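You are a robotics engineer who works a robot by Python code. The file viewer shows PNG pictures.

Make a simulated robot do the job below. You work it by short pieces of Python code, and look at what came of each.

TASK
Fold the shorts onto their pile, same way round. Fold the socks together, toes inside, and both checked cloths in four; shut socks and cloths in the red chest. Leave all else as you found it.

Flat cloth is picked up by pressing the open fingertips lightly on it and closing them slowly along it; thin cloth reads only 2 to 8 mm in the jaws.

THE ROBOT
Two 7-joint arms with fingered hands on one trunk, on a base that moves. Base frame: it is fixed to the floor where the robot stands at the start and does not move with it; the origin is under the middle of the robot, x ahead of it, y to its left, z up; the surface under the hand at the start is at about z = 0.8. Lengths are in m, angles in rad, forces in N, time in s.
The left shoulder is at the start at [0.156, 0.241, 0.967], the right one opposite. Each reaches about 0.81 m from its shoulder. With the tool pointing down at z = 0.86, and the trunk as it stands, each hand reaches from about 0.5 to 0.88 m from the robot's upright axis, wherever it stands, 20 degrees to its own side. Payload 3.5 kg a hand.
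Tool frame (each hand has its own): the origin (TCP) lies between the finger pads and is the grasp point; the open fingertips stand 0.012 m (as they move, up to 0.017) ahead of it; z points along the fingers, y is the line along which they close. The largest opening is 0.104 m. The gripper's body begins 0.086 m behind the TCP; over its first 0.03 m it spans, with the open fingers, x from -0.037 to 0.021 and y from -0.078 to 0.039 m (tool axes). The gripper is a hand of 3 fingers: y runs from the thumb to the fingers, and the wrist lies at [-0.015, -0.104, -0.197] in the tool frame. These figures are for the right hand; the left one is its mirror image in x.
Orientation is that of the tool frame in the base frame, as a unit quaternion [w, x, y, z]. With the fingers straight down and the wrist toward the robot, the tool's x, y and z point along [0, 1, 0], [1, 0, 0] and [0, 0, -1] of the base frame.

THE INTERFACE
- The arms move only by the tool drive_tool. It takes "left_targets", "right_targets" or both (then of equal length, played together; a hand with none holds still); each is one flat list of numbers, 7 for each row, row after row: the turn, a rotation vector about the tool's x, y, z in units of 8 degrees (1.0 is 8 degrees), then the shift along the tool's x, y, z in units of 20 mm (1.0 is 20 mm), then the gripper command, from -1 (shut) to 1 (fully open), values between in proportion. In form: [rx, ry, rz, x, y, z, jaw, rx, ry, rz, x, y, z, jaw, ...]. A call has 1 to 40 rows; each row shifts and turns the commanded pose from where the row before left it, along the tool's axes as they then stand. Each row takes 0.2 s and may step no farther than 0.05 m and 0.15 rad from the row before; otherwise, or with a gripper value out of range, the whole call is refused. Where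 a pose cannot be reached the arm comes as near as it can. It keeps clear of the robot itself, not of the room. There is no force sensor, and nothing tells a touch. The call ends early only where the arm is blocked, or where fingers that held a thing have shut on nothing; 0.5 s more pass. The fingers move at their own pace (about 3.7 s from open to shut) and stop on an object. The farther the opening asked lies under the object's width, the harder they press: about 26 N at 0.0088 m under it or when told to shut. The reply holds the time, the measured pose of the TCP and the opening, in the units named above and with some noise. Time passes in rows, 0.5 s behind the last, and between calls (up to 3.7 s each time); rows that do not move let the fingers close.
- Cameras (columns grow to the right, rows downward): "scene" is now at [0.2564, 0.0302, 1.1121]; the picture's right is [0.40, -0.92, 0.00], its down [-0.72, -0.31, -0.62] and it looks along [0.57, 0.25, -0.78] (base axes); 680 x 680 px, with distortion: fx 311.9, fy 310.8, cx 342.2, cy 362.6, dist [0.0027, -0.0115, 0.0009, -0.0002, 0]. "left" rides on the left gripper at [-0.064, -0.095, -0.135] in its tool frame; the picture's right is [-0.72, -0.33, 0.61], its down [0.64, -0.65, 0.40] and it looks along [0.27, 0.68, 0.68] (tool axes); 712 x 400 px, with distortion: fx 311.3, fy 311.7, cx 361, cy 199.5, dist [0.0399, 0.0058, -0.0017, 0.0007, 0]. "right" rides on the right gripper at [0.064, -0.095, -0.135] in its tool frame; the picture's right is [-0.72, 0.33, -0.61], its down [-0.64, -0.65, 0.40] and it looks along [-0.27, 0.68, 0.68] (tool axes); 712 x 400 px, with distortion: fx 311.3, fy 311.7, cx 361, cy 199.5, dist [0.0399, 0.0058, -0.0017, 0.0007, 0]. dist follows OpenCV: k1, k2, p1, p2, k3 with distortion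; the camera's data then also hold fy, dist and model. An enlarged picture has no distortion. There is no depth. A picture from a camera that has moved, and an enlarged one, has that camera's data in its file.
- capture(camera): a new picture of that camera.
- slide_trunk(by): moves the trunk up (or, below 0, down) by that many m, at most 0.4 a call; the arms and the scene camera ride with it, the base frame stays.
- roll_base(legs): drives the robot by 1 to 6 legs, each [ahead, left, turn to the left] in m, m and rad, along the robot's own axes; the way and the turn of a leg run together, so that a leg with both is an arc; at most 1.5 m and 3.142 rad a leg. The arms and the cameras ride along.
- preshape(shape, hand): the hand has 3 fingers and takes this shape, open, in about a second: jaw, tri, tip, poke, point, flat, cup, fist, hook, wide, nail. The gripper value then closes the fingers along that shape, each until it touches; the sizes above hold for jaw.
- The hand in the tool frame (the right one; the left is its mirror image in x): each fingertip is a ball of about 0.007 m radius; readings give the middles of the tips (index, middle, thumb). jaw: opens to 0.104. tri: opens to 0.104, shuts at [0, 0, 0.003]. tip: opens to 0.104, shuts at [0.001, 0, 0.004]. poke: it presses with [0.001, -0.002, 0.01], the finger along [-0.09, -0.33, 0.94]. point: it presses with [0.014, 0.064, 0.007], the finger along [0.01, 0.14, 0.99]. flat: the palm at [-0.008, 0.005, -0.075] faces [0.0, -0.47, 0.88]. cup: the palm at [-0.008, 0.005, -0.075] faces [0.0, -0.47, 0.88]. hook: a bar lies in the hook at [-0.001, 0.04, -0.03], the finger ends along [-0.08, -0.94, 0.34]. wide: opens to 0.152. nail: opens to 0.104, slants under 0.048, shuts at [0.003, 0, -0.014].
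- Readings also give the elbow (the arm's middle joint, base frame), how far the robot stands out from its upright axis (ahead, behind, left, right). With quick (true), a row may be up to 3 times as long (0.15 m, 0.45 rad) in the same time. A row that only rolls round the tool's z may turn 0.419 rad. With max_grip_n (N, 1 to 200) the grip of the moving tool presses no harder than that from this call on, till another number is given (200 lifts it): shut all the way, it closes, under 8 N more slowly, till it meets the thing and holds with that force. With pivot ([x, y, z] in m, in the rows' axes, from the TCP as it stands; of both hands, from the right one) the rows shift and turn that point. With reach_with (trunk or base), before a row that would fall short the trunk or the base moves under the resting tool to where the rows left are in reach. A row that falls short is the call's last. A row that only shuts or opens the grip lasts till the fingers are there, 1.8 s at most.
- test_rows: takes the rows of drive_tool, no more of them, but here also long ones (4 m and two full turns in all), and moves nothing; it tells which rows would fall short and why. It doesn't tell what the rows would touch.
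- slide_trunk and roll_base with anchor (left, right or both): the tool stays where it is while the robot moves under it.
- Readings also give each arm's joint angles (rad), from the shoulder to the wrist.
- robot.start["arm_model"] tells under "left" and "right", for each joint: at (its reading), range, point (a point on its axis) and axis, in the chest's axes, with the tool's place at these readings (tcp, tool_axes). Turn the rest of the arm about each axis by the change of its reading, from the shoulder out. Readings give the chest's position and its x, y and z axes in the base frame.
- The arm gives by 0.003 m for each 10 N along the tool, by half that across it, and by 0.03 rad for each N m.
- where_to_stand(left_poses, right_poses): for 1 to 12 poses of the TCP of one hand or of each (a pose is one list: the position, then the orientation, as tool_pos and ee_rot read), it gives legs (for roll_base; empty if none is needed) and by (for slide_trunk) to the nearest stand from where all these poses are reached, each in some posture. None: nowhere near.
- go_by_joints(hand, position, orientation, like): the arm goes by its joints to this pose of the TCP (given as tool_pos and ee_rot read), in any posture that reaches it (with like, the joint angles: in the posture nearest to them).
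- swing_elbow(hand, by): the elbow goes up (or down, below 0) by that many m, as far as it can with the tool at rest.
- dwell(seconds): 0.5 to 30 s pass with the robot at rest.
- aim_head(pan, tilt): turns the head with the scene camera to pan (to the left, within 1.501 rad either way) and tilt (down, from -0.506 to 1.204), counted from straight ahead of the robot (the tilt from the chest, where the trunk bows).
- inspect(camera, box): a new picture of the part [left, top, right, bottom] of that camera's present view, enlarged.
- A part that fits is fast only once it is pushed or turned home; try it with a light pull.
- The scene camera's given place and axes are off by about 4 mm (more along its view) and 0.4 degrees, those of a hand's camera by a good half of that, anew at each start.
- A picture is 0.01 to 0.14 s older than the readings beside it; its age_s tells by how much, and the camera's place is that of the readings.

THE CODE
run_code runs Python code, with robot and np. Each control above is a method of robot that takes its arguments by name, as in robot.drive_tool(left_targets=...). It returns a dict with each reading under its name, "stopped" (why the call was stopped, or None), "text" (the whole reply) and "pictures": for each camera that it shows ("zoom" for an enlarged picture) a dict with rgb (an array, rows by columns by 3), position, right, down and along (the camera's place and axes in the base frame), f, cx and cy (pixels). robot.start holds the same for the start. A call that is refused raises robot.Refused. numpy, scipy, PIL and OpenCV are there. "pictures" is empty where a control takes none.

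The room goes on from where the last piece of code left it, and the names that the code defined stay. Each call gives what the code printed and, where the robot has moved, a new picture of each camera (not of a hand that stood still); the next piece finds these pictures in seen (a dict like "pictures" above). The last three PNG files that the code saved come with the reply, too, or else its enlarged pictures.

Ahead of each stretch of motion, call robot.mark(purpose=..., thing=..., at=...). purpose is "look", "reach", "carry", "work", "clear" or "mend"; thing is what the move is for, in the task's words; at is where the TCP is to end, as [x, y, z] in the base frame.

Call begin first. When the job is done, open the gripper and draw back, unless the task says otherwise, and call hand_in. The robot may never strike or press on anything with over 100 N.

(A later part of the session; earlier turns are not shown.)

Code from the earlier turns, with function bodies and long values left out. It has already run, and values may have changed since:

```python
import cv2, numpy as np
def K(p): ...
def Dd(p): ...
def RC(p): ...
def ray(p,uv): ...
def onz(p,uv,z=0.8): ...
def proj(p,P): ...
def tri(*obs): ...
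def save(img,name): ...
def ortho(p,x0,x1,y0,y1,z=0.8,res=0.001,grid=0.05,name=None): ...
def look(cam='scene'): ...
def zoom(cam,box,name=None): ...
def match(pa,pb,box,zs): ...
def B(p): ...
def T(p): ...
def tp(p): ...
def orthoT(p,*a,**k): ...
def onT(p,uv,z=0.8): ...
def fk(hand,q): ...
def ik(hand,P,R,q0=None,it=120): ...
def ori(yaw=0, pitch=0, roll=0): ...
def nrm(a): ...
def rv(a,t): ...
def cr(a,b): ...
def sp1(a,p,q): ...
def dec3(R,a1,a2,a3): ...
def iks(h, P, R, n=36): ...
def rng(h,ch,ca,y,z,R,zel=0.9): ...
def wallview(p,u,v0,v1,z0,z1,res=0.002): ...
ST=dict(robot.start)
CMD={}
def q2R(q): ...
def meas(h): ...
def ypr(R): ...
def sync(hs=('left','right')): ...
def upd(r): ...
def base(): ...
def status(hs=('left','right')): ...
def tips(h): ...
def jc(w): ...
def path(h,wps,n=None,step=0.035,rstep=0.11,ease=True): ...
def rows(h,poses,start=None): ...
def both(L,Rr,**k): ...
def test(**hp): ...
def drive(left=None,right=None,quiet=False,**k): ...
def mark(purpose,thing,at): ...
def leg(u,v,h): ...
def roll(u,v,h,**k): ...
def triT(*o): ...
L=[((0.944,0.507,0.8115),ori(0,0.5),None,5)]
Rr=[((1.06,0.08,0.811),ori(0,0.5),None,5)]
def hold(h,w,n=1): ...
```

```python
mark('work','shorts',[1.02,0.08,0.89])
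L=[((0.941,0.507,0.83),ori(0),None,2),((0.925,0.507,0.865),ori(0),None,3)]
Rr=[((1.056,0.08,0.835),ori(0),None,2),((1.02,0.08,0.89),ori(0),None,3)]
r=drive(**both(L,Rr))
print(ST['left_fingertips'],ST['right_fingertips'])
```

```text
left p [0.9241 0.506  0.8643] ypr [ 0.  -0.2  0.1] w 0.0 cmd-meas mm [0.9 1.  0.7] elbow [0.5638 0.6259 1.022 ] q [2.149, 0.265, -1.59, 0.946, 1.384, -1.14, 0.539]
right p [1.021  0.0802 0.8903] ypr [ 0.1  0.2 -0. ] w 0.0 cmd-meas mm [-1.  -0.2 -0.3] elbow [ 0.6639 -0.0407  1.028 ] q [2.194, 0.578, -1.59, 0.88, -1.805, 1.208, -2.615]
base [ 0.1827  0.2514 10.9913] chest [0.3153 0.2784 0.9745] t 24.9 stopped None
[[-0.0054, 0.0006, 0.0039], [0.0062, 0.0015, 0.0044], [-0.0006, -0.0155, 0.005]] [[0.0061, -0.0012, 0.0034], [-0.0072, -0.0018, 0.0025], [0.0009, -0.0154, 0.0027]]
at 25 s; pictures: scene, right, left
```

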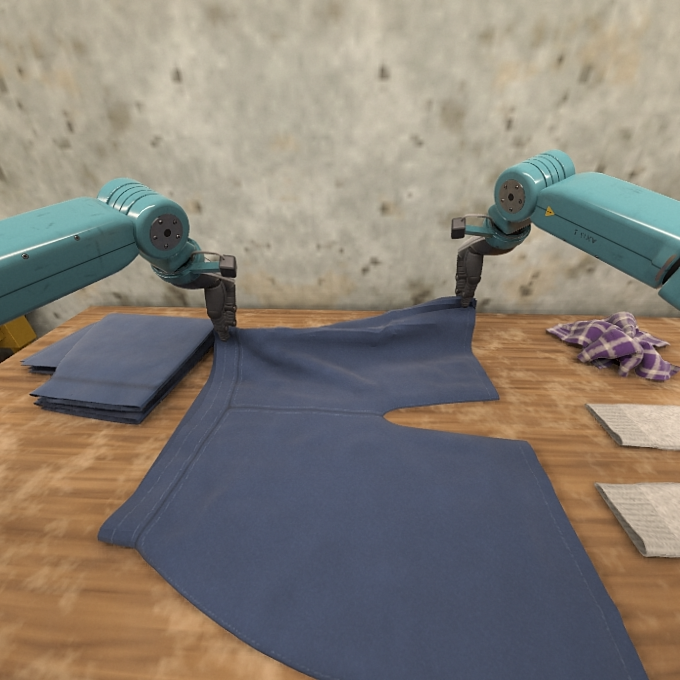

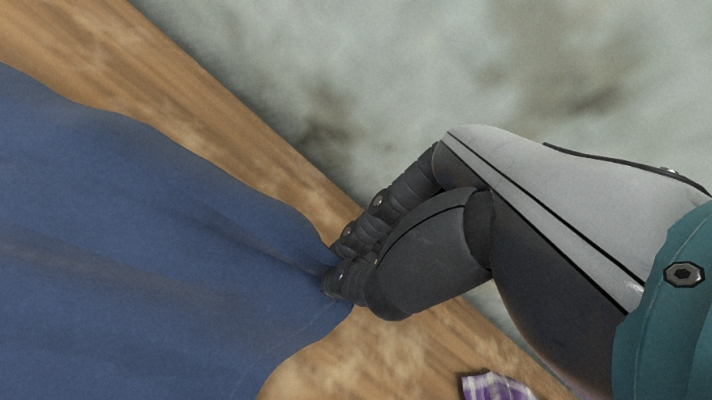

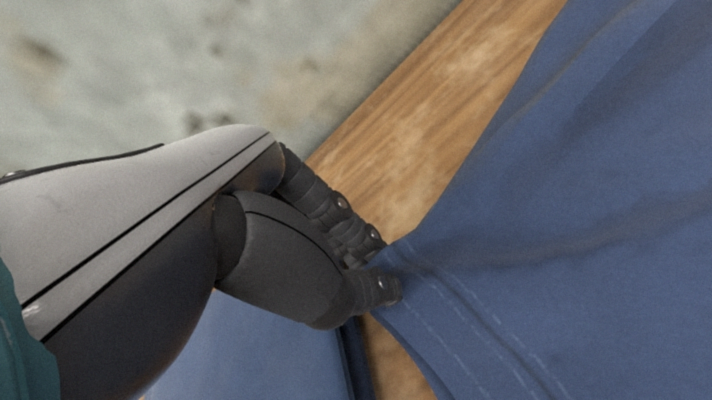

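```python
S3=dict(seen)
print('seam',onT(S3['scene'],[(231,408),(383,415),(527,441),(499,400)],0.805),onT(S3['scene'],(98,535),0.82))
mark('work','shorts',[0.93,0.08,1.01])
L=[((0.895,0.507,0.905),ori(3),None),((0.86,0.507,0.94),ori(7,5),None)]
Rr=[((0.975,0.08,0.96),ori(3),None),((0.93,0.08,1.01),ori(7,5),None)]
r=drive(**both(L,Rr,step=0.025))
def ride(newmid,dh):
    b=base();mid=(meas('left')[0]+meas('right')[0])[:2]/2;a=np.radians(dh)
    rel=np.array([[np.cos(a),-np.sin(a)],[np.sin(a),np.cos(a)]])@(mid-b[:2]);return (*(np.array(newmid)-rel),b[2]+dh)
g=ride((0.675,0.293),-14);print(g)
mark('work','shorts',[0.66,0.08,1.01])
r=roll(*g)
```

```text
seam [[0.7904 0.4721 0.805 ]
 [0.7839 0.2432 0.805 ]
 [0.742  0.0525 0.805 ]
 [0.8235 0.0599 0.805 ]] [0.5929 0.5366 0.82  ]
left p [0.8596 0.5066 0.9395] ypr [ 7.   4.6 -0.1] w 0.0 cmd-meas mm [0.4 0.4 0.5] elbow [0.5239 0.6767 1.067 ] q [2.325, 0.466, -1.595, 1.407, 1.307, -1.297, 0.918]
right p [0.9305 0.0802 1.0105] ypr [ 7.2  5.  -0.1] w 0.0 cmd-meas mm [-0.5 -0.2 -0.5] elbow [ 0.6182 -0.1084  1.074 ] q [2.44, 0.806, -1.541, 1.344, -1.751, 1.41, -2.534]
base [ 0.1827  0.2514 10.9913] chest [0.3152 0.2784 0.9746] t 27.4 stopped None
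(np.float64(-0.026313702313929044), np.float64(0.424601428361282), np.float64(-3.0087303996362493))
left p [0.6969 0.5066 0.9399] ypr [-7.1  5.  -0.1] w 0.0 cmd-meas mm [0. 0. 0.] elbow [0.4119 0.7537 1.067 ] q [2.325, 0.468, -1.593, 1.414, 1.3, -1.293, 0.923]
right p [0.663  0.0757 1.0107] ypr [-6.7  5.  -0.1] w 0.0 cmd-meas mm [0. 0. 0.] elbow [ 0.3146 -0.0318  1.074 ] q [2.44, 0.805, -1.541, 1.342, -1.749, 1.41, -2.536]
base [-0.0248  0.4226 -2.6451] chest [0.1134 0.4161 0.9747] t 29.6 stopped None
at 30 s; pictures: scene, right, left
```

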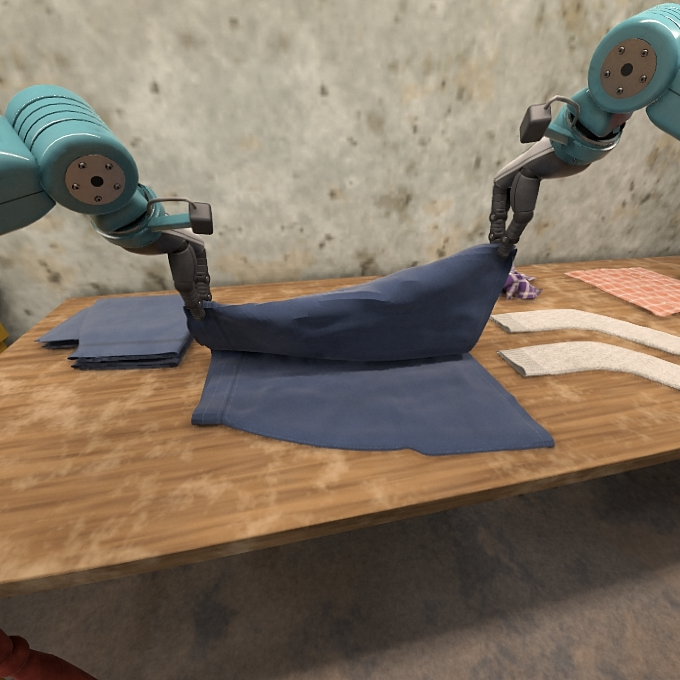

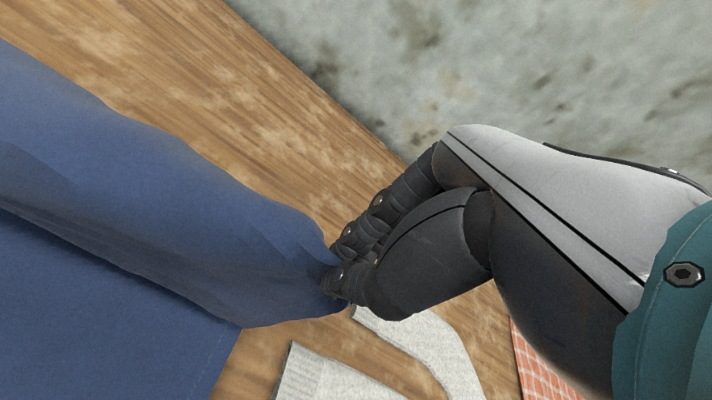

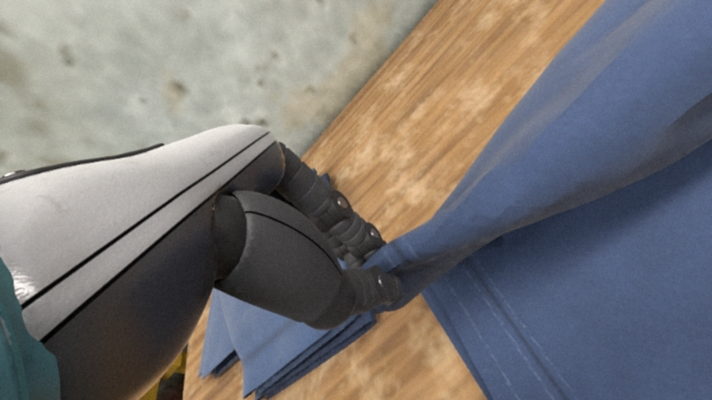

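```python
S4={c:look(c) for c in('scene','left','right')}
status()
a=orthoT(S4['scene'],0.38,1.0,-0.1,0.75,z=0.805,res=0.001,name='o1.png')
print(onT(S4['scene'],[(555,446),(193,424),(222,425),(425,454)],0.803))
zoom('scene',[160,230,420,490],'z1.png');zoom('scene',[360,220,600,460],'z2.png');
```

```text
left p [0.6969 0.5066 0.9399] ypr [-7.1  5.  -0.1] w 0.0 cmd-meas mm [0. 0. 0.] elbow [0.4119 0.7537 1.067 ] q [2.325, 0.468, -1.593, 1.414, 1.3, -1.293, 0.923]
right p [0.663  0.0757 1.0107] ypr [-6.7  5.  -0.1] w 0.0 cmd-meas mm [0. 0. 0.] elbow [ 0.3146 -0.0318  1.074 ] q [2.44, 0.805, -1.541, 1.342, -1.749, 1.41, -2.536]
base [-0.0248  0.4226 -2.6451] chest [0.1134 0.4161 0.9747] t 29.6 stopped None
[[0.459  0.0613 0.803 ]
 [0.6003 0.5414 0.803 ]
 [0.5897 0.5003 0.803 ]
 [0.4826 0.237  0.803 ]]
at 30 s; pictures: o1.png, z1.png, z2.png
```

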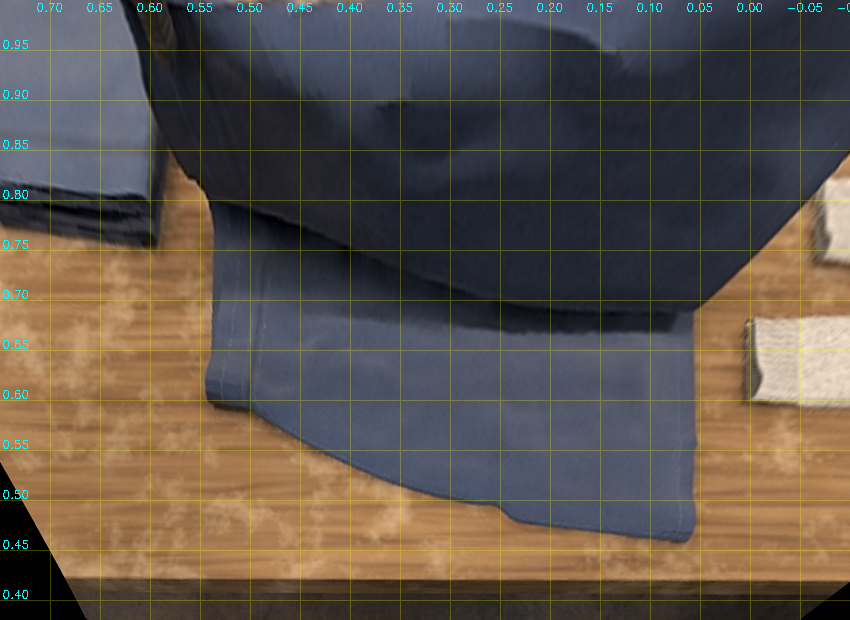

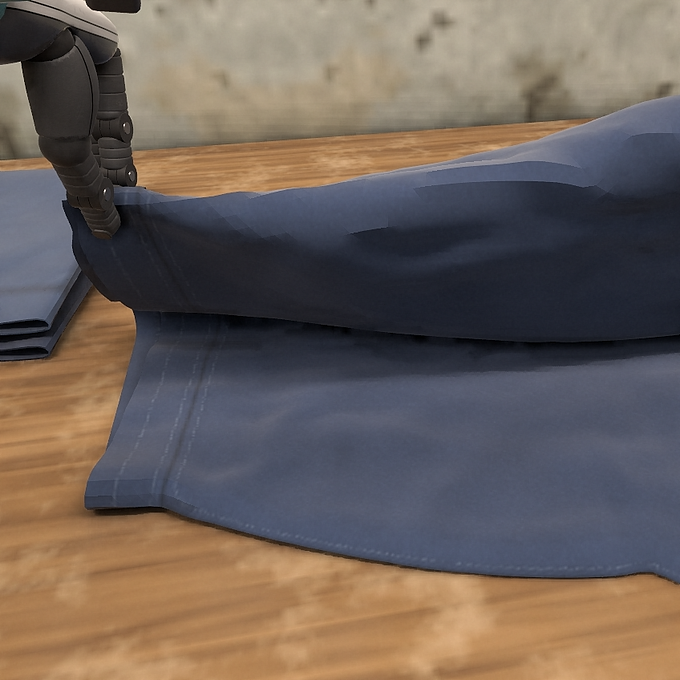

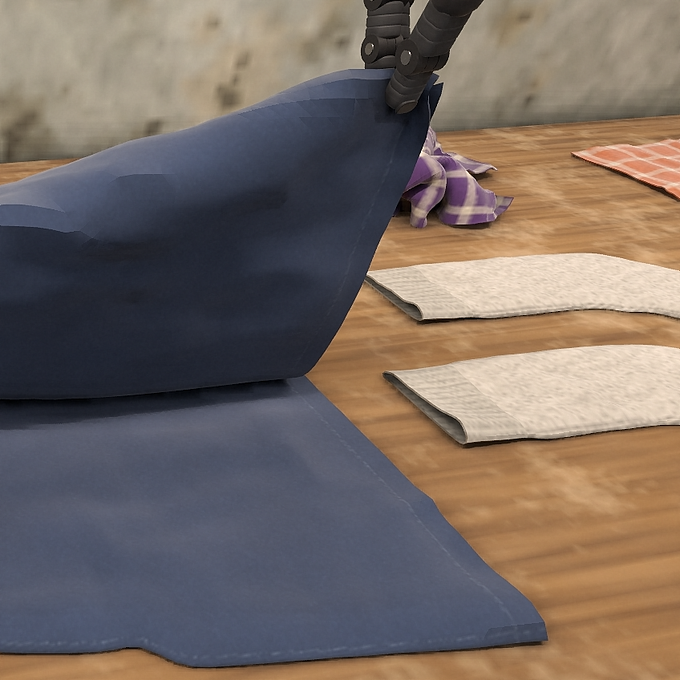

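```python
mark('work','shorts',[0.505,0.08,0.835])
L=[((0.655,0.507,0.895),ori(-3,15),None,4),((0.622,0.507,0.845),ori(0,25),None,4)]
Rr=[((0.575,0.078,0.925),ori(-3,12),None,4),((0.505,0.082,0.838),ori(0,18),None,4)]
hp=both(L,Rr);test(**hp)
```

```text
every row is in reach
left fingertips at the last pose, as now bent (base frame): [[0.502, 0.623, 0.842], [0.499, 0.637, 0.842], [0.486, 0.626, 0.835]]
right fingertips at the last pose, as now bent (base frame): [[0.474, 0.195, 0.835], [0.477, 0.182, 0.835], [0.462, 0.187, 0.831]]
at 30 s; pictures: scene
```

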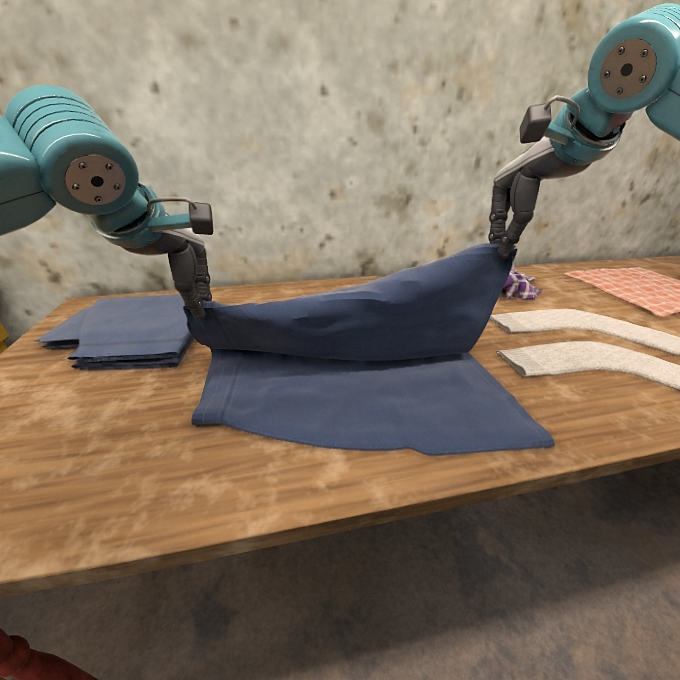

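```python
r=drive(**hp)
zoom('scene',[130,280,390,540],'z1.png');zoom('scene',[380,280,620,520],'z2.png');
```

```text
left p [0.6219 0.5069 0.8453] ypr [ 0.1 24.9 -0. ] w 0.0 cmd-meas mm [ 0.1  0.1 -0.3] elbow [0.4059 0.796  1.022 ] q [2.199, 0.618, -1.784, 2.14, 0.604, -1.466, 1.702]
right p [0.504  0.0826 0.8379] ypr [-0.3 18.   0. ] w 0.0 cmd-meas mm [ 1.  -0.6  0.1] elbow [ 0.1441 -0.1262  0.972 ] q [2.152, 1.539, -1.648, 2.459, -2.285, 1.068, -2.068]
base [-0.0252  0.423  -2.6451] chest [0.1132 0.4166 0.9744] t 32.6 stopped None
at 33 s; pictures: scene, right, left, z1.png, z2.png
```

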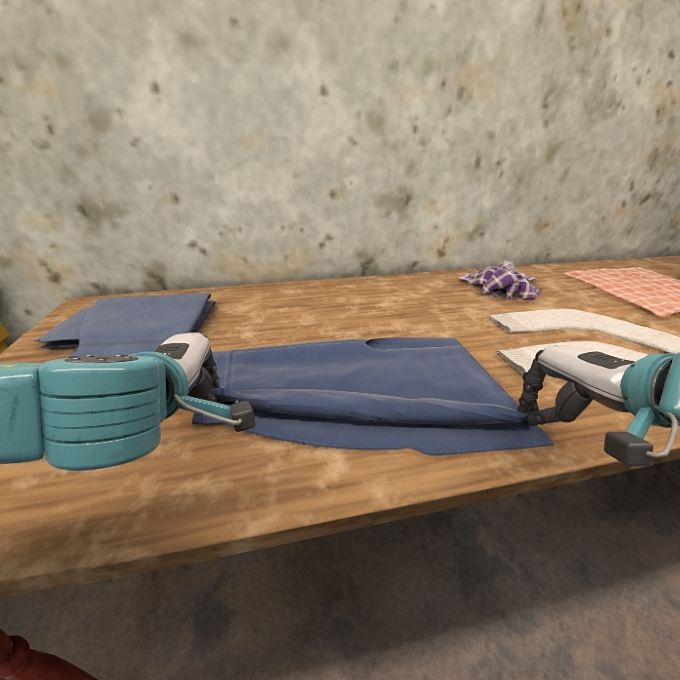

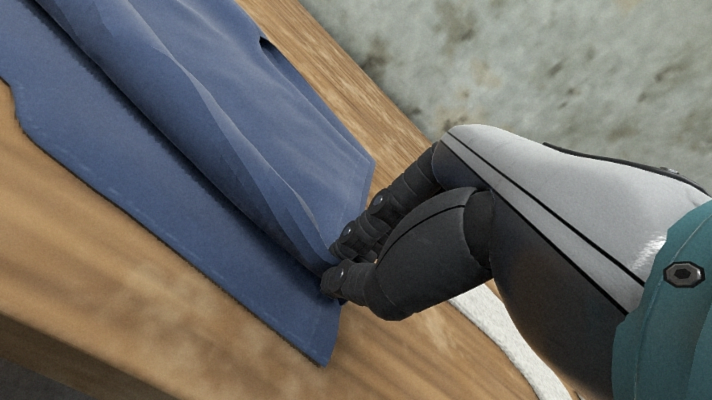

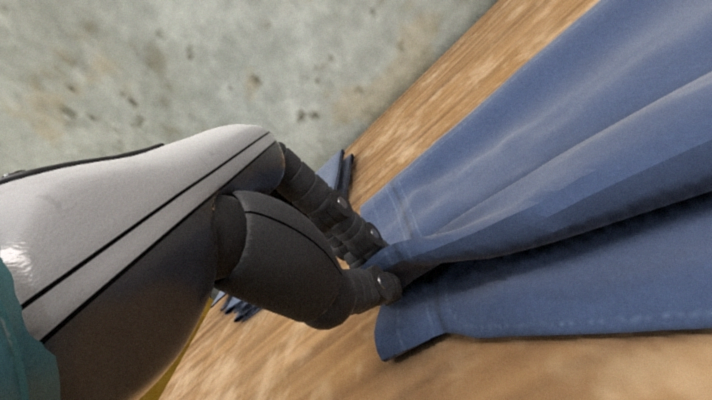

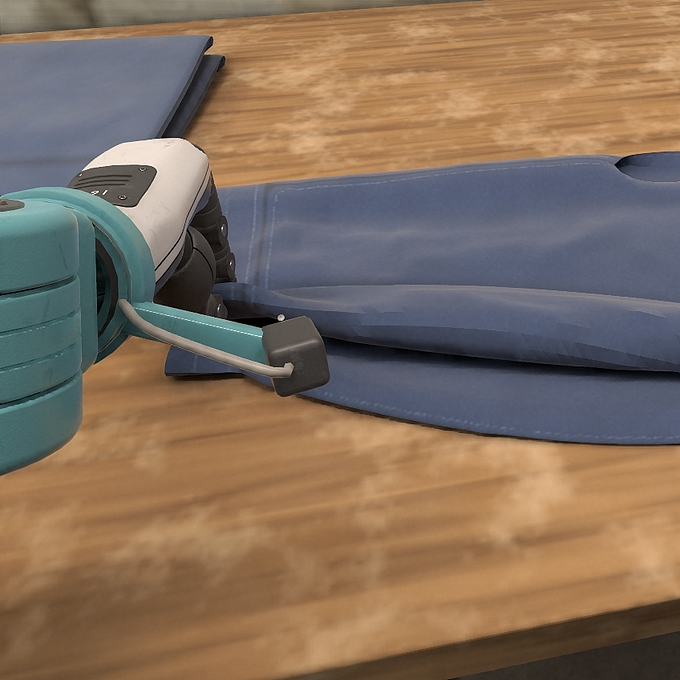

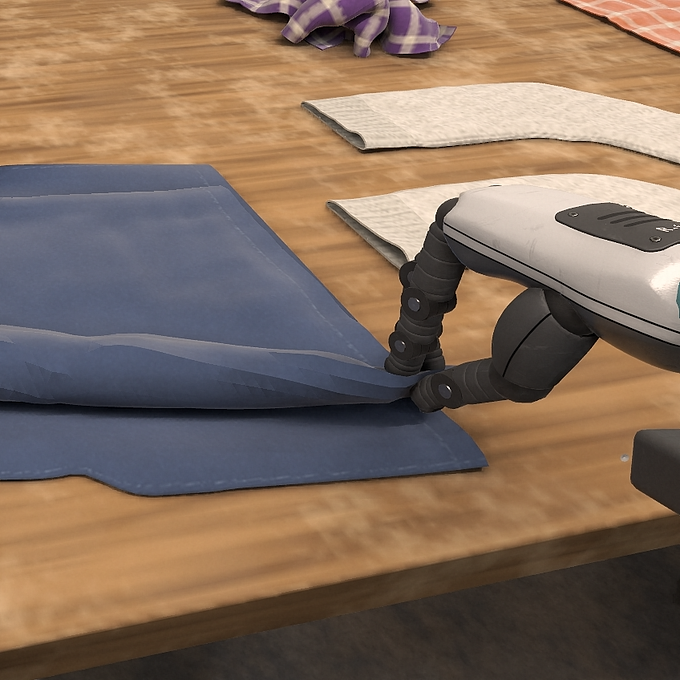

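```python
S5=dict(seen)
Z=zoom('scene',[180,200,560,580])
a=orthoT(Z,0.40,0.9,-0.02,0.62,z=0.808,res=0.0006,name='o1.png')
a=orthoT(S5['right'],0.40,0.9,-0.02,0.62,z=0.808,res=0.0006,name='o2.png')
a=orthoT(S5['left'],0.40,0.9,-0.02,0.62,z=0.808,res=0.0006,name='o3.png')
```

```text
at 33 s; pictures: o1.png, o2.png, o3.png
```

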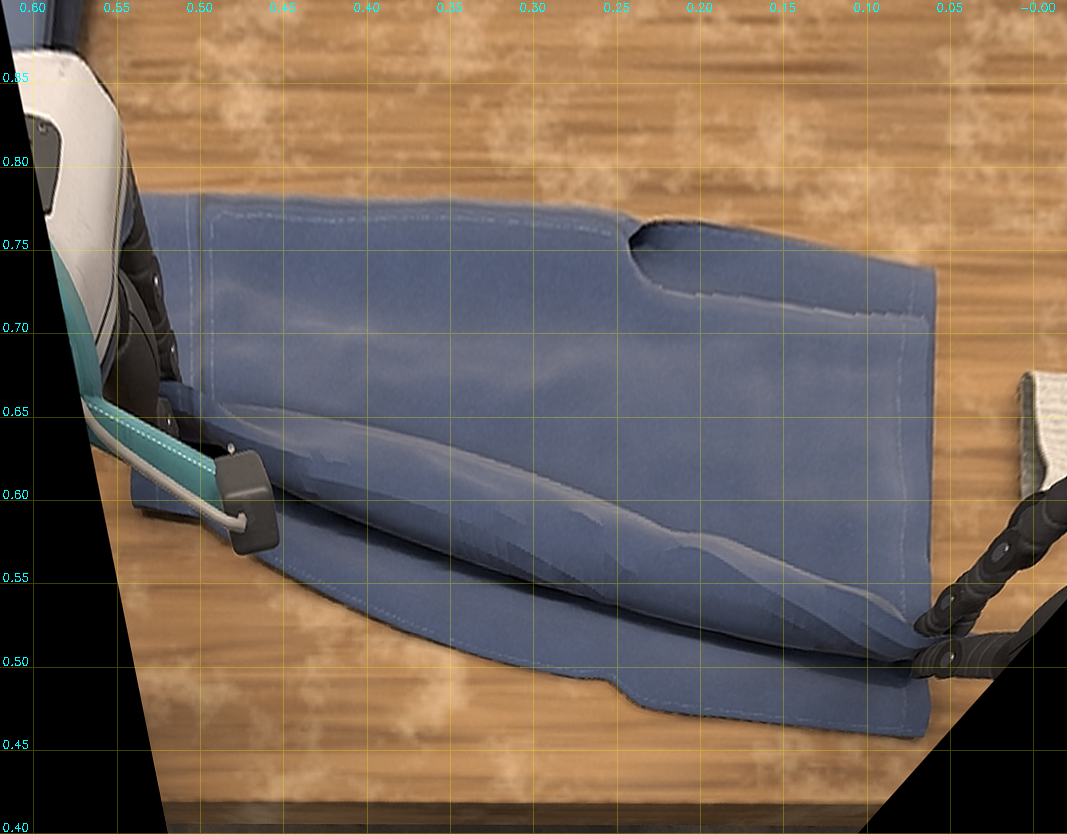

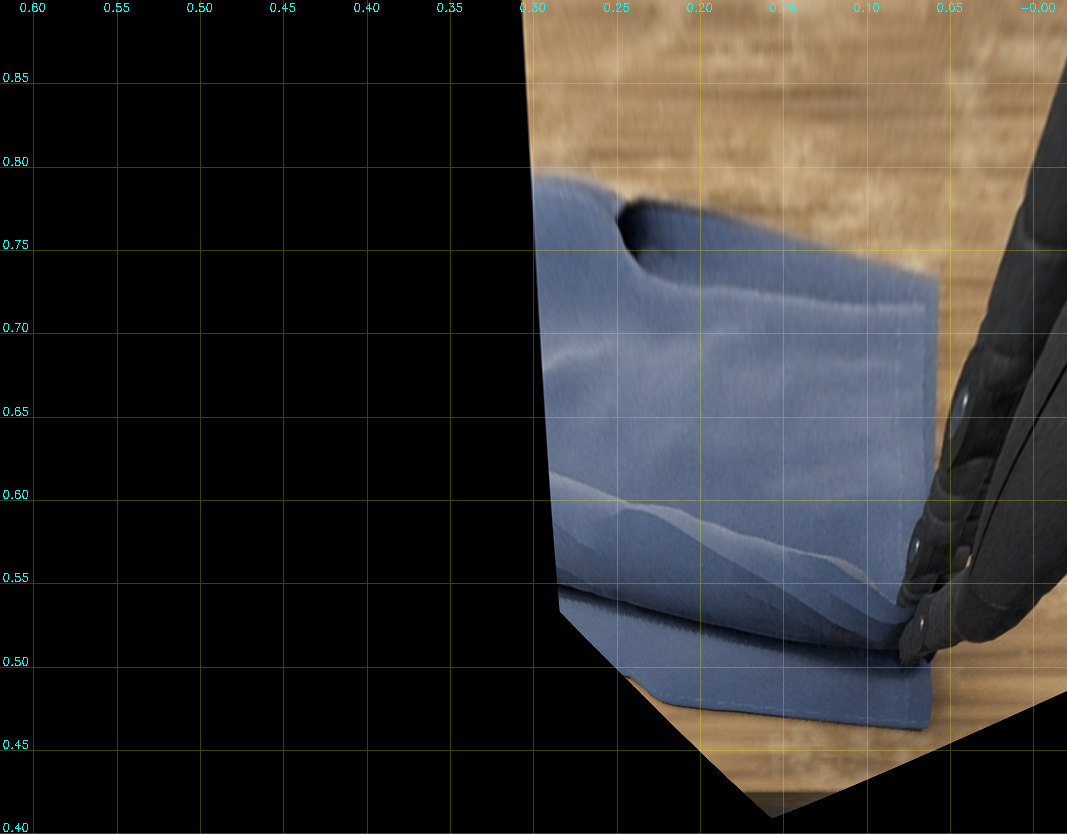

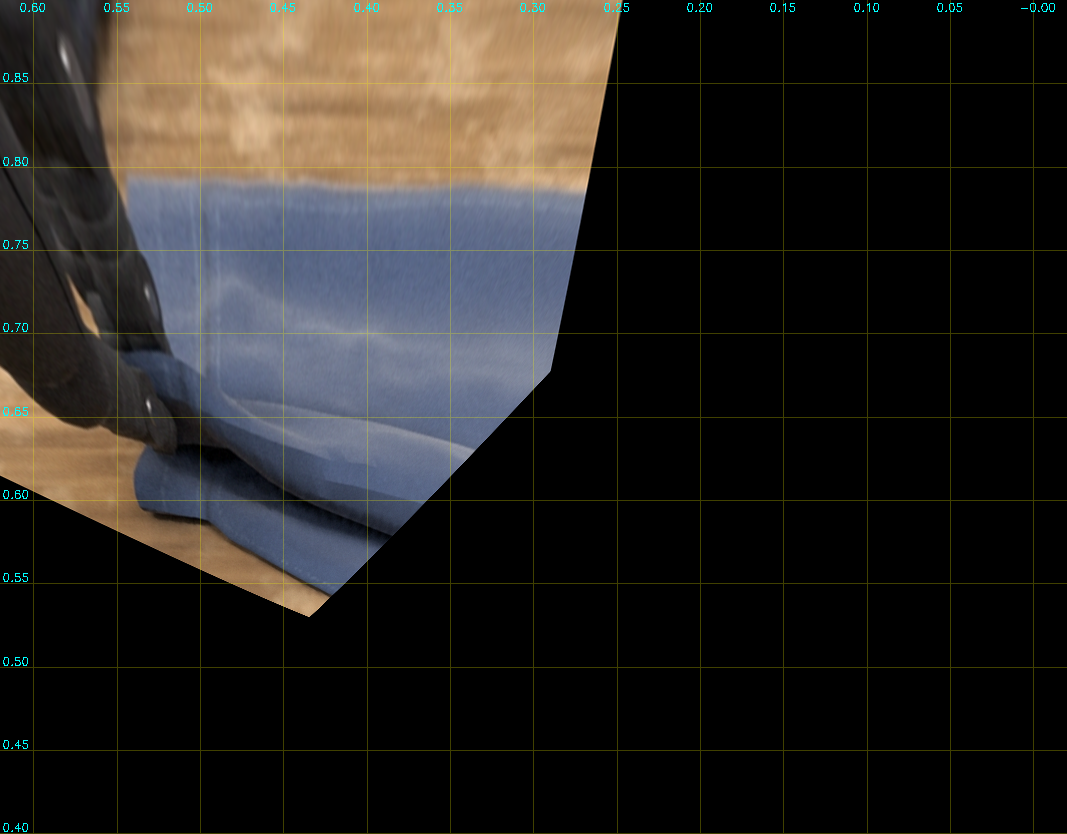

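```python
mark('clear','shorts',[0.5,0.08,0.97])
L=[(None,None,0.035,6),((0.60,0.507,0.865),None,0.045,3),((0.585,0.53,0.97),ori(10,10),0.06,4)]
Rr=[(None,None,0.035,6),((0.49,0.08,0.86),None,0.045,3),((0.50,0.07,0.97),ori(10,5),0.06,4)]
hp=both(L,Rr,ease=False);r=drive(**hp)
Z=zoom('scene',[180,200,560,580],'z1.png')
a=orthoT(Z,0.40,0.9,-0.02,0.62,z=0.808,res=0.0006,name='o1.png')
```

```text
left p [0.585  0.5298 0.9703] ypr [10.2  9.7 -0. ] w 0.0589 cmd-meas mm [-0.   0.2 -0.3] elbow [0.3838 0.7886 1.095 ] q [2.461, 0.588, -1.538, 1.925, 1.248, -1.689, 1.492]
right p [0.5001 0.0702 0.9702] ypr [10.1  4.9  0.3] w 0.0587 cmd-meas mm [-0.1 -0.2 -0.2] elbow [ 0.1928 -0.1144  1.016 ] q [2.428, 1.33, -1.398, 2.033, -1.539, 1.435, -2.618]
base [-0.0251  0.423  -2.6451] chest [0.1135 0.4164 0.9741] t 36.7 stopped None
at 37 s; pictures: scene, right, left, z1.png, o1.png
```

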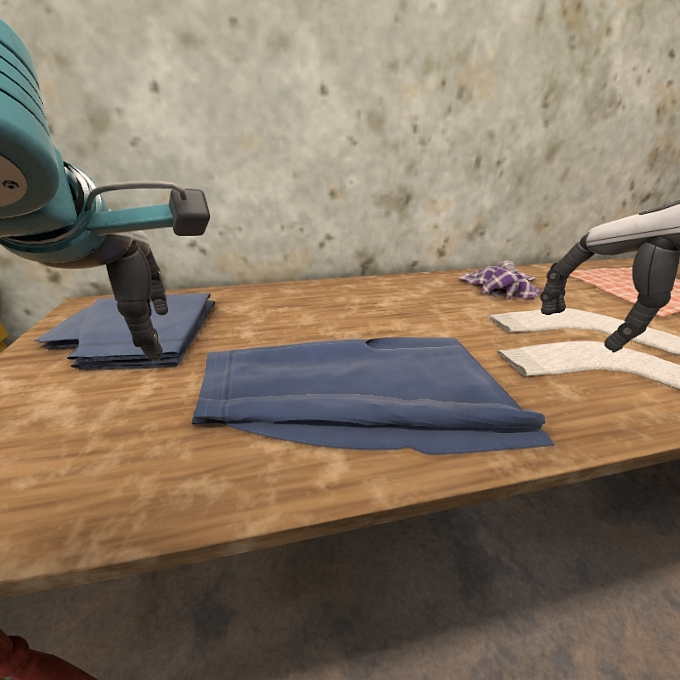

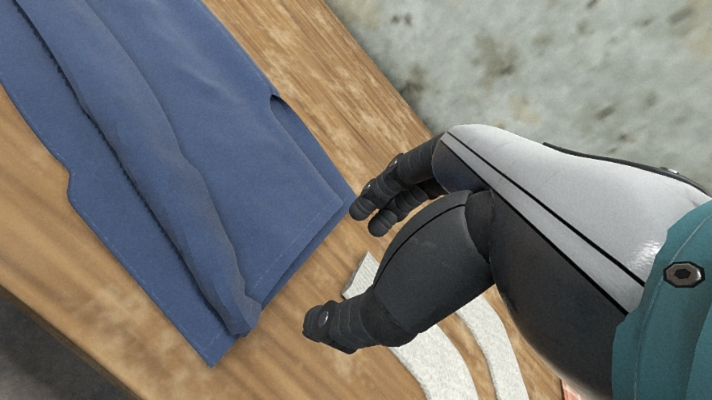

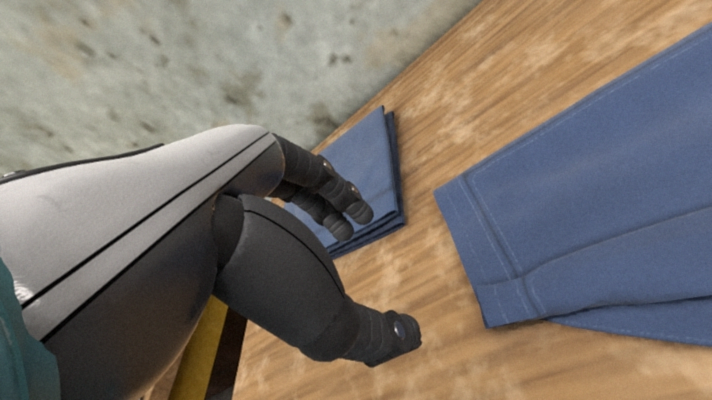

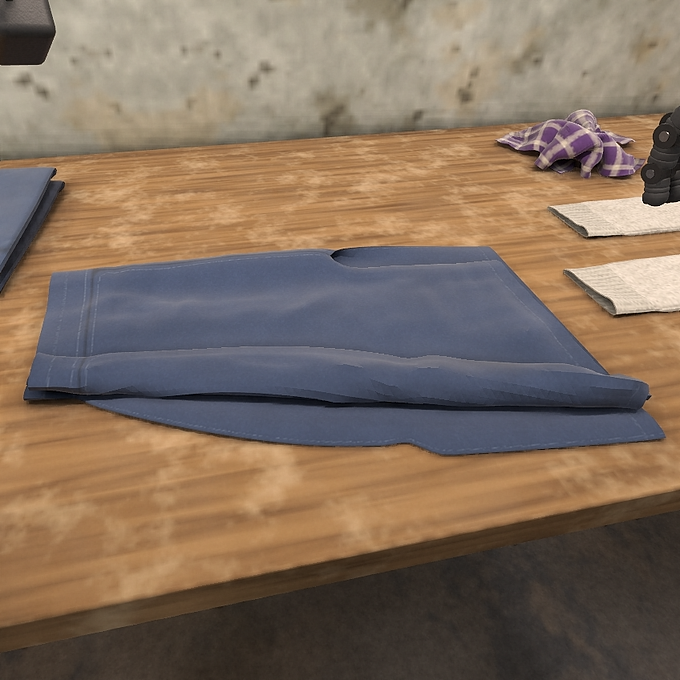

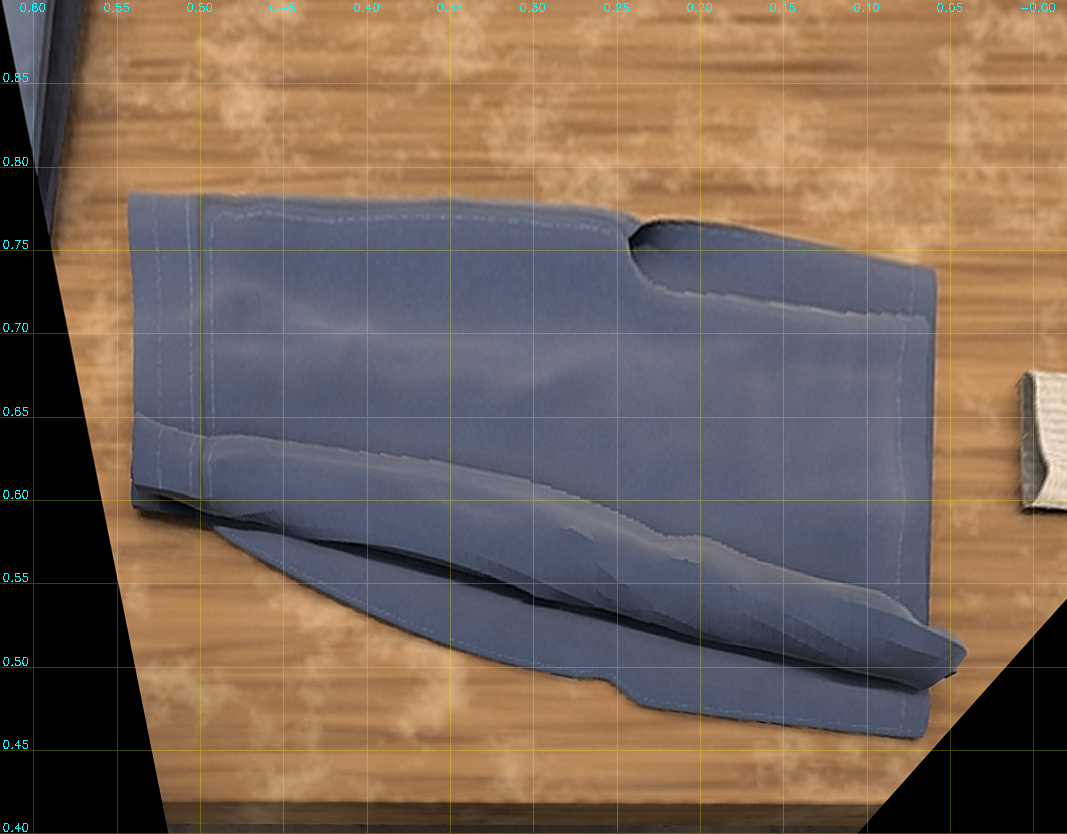

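```python
S6=dict(seen)
zoom('right',[150,230,330,380],'z1.png');zoom('scene',[170,335,290,455],'z2.png');zoom('left',[410,160,610,340],'z3.png')
print(triT((S6['scene'],(207,353)),(S6['left'],(434,190))),triT((S6['scene'],(192,416)),(S6['left'],(484,325))))
```

```text
(array([0.7582, 0.5327, 0.823 ]), array([5.5, 5.5])) (array([0.5905, 0.5317, 0.8272]), array([2.5, 2.5]))
at 37 s; pictures: z1.png, z2.png, z3.png
```

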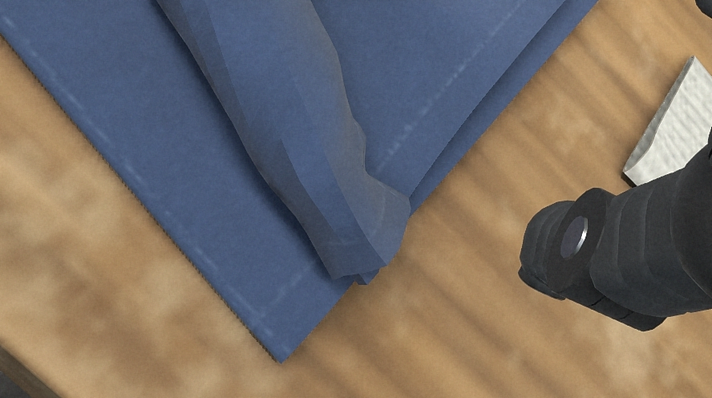

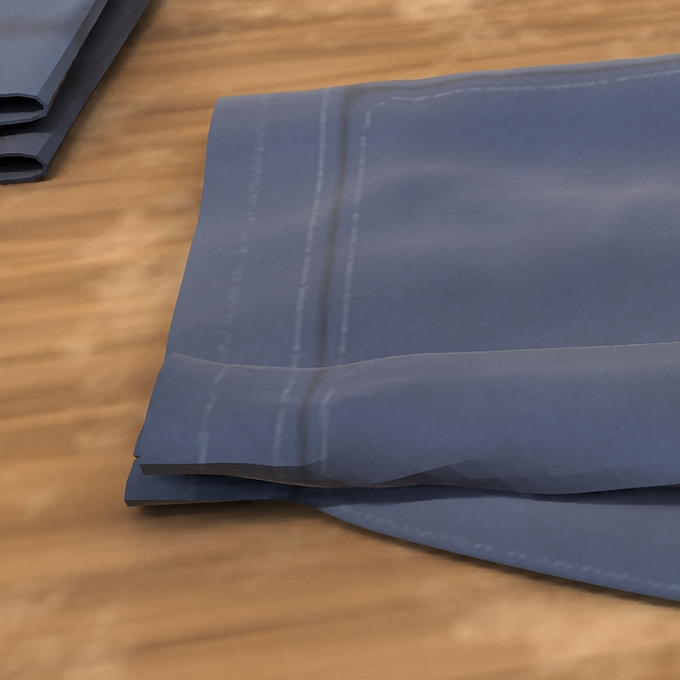

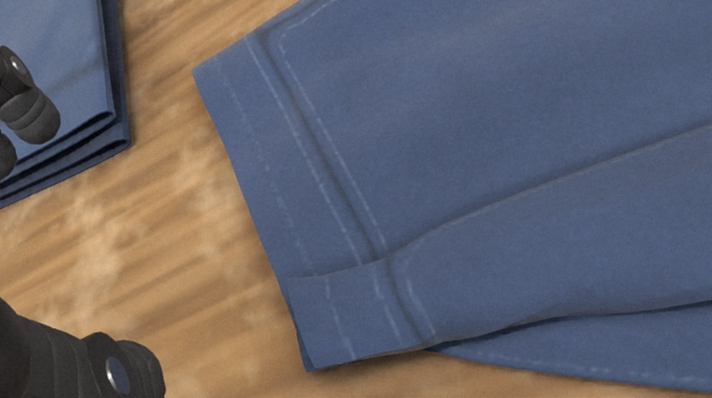

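```python
ims=[orthoT(p,0.42,0.72,0.0,0.6,z=0.82,res=0.0006) for p in (Z,S6['left'],S6['right'])]
save(np.vstack([ims[0],ims[1]]),'o1.png');save(ims[2],'o2.png')
for k in('scene','left','right'):print(T(S6[k]['position']))
```

```text
[0.2497 0.3957 1.1348]
[0.4824 0.447  1.0866]
[0.3849 0.1139 1.0967]
at 37 s; pictures: o1.png, o2.png
```

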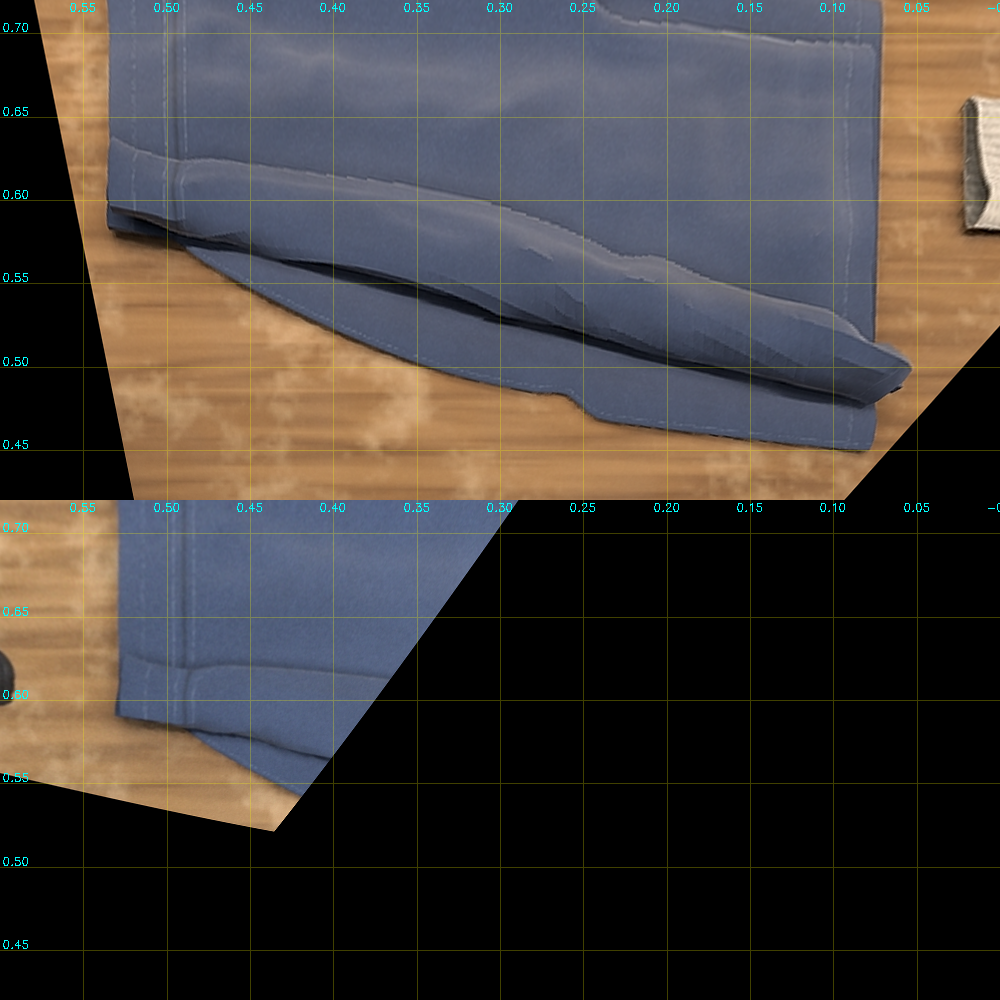

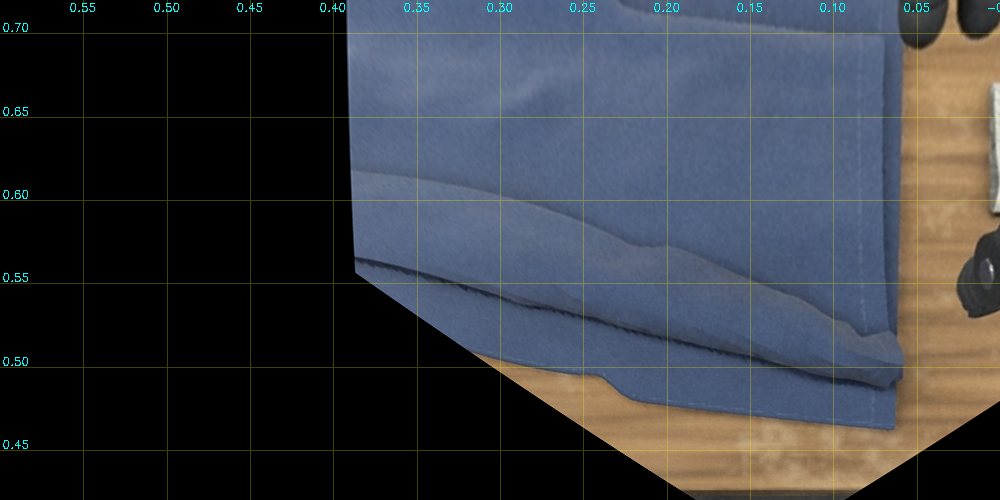

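```python
mark('mend','shorts',[0.5585,0.16,0.817])
L=[((0.615,0.475,0.89),ori(-6,0),0.01,5),((0.6245,0.46,0.845),ori(-6,0),None,3),((0.6245,0.46,0.817),None,None,4)]
Rr=[((0.55,0.145,0.89),ori(-16,0),0.01,5),((0.5585,0.16,0.845),ori(-16,0),None,3),((0.5585,0.16,0.817),None,None,4)]
r=drive(**both(L,Rr))
print(tips('left'),tips('right'))
```

```text
left p [0.6241 0.4605 0.8181] ypr [-5.9  0.   0.2] w 0.0076 cmd-meas mm [ 0.4 -0.5 -1.1] elbow [0.4273 0.7493 1.016 ] q [2.145, 0.454, -1.642, 1.742, 1.114, -1.353, 1.302]
right p [0.558  0.1606 0.8178] ypr [-16.    0.2   0.1] w 0.0115 cmd-meas mm [ 0.5 -0.6 -0.8] elbow [ 0.3037 -0.0622  1.012 ] q [2.211, 0.948, -1.696, 2.112, -2.049, 1.452, -1.712]
base [-0.0252  0.423  -2.6451] chest [0.1131 0.4166 0.9741] t 40.1 stopped None
[[0.6355 0.4533 0.8142]
 [0.6372 0.47   0.8138]
 [0.6112 0.4623 0.8153]] [[0.571  0.1634 0.8136]
 [0.5671 0.1466 0.8144]
 [0.5457 0.1638 0.8147]]
at 40 s; pictures: scene, right, left
```

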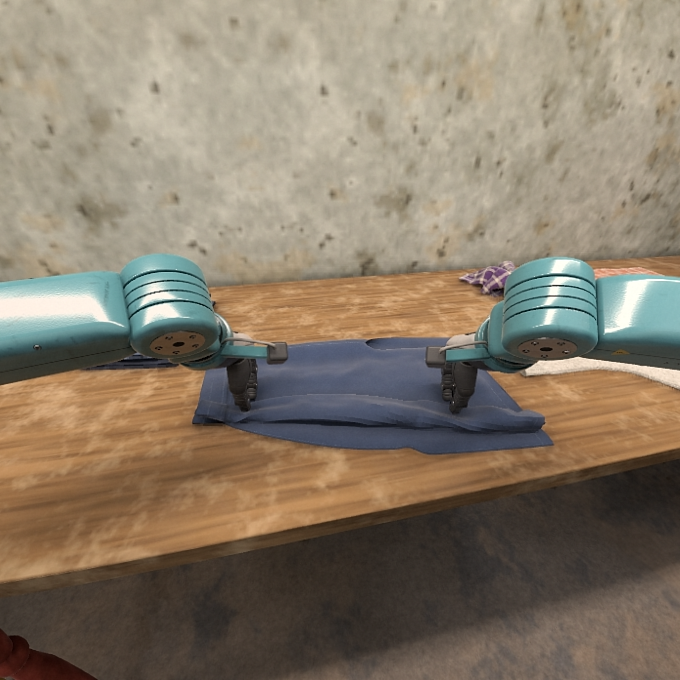

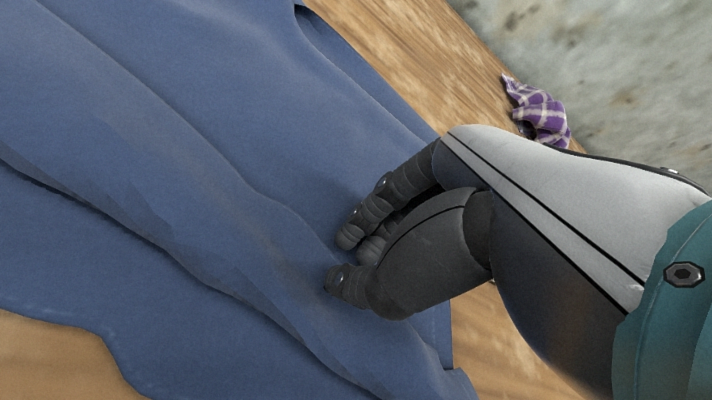

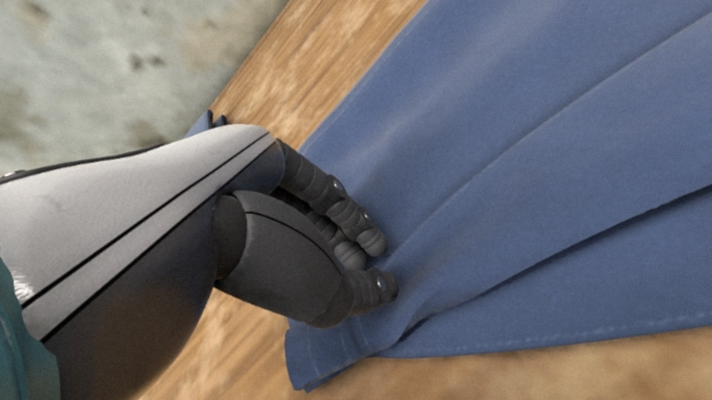

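```python
def spread(h,w1,n,k=-0.5,dz=0):
    p,R,w0=CMD[h];return [(p+R[:,1]*k*(w-w0)+np.array([0,0,dz*min(1,(i+1)/3)]),R,w) for i,w in enumerate(np.linspace(w0,w1,n+1)[1:])]
mark('mend','shorts',[0.535,0.167,0.816])
r=drive(left=spread('left',0.06,10,dz=-0.0005),right=spread('right',0.06,10,dz=-0.0005))
```

```text
left p [0.5994 0.4629 0.8166] ypr [-5.9  0.1  0.1] w 0.061 cmd-meas mm [ 0.2 -0.3 -0.1] elbow [0.4242 0.7582 1.016 ] q [2.147, 0.487, -1.635, 1.857, 1.1, -1.396, 1.374]
right p [0.5342 0.1676 0.8171] ypr [-16.    0.2   0.1] w 0.0619 cmd-meas mm [ 0.2 -0.8 -0.6] elbow [ 0.2978 -0.066   1.012 ] q [2.215, 0.969, -1.686, 2.211, -2.049, 1.497, -1.648]
base [-0.0252  0.423  -2.6451] chest [0.1133 0.4165 0.974 ] t 42.6 stopped None
at 43 s; pictures: scene, right, left
```

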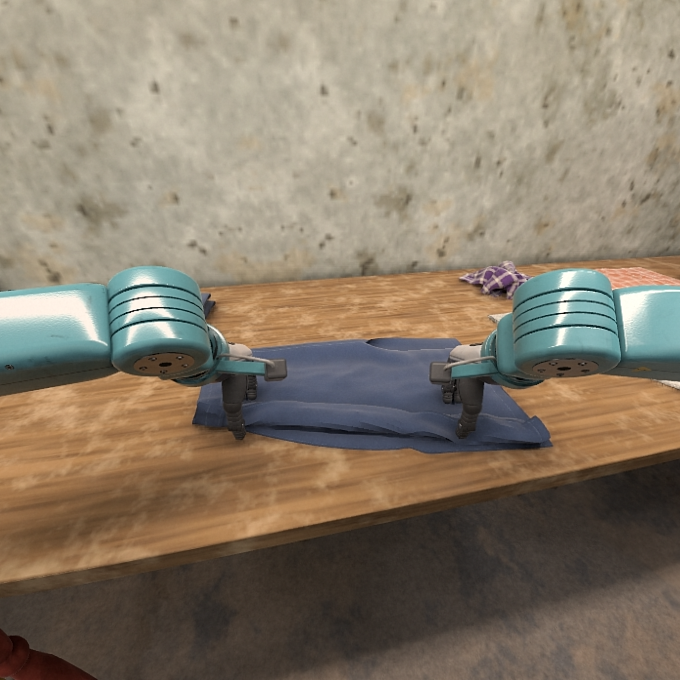

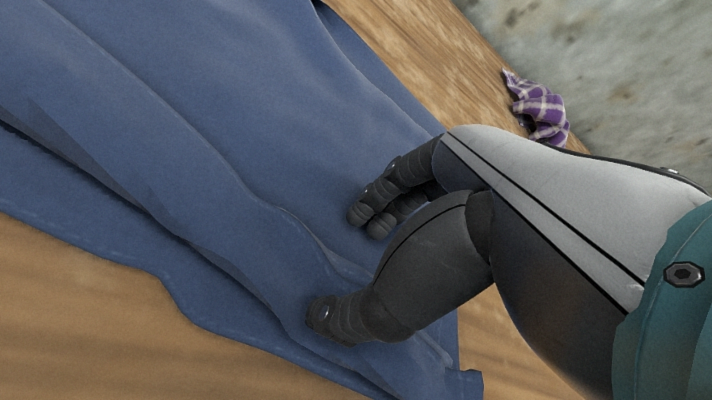

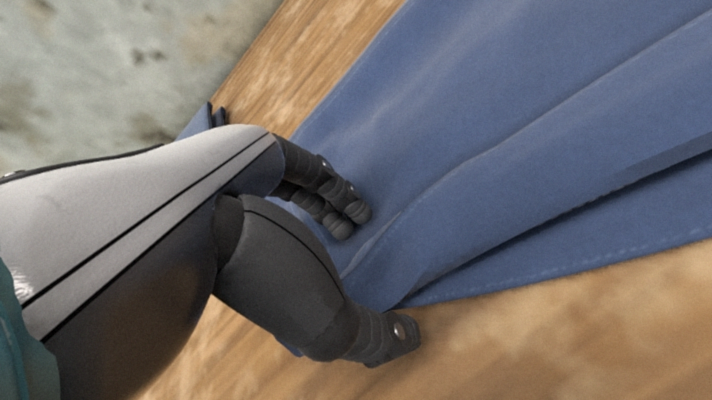

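```python
zoom('right',[200,170,490,400],'z1.png');zoom('left',[270,170,530,380],'z2.png');zoom('scene',[180,330,300,450],'z3.png');
```

```text
at 43 s; pictures: z1.png, z2.png, z3.png
```

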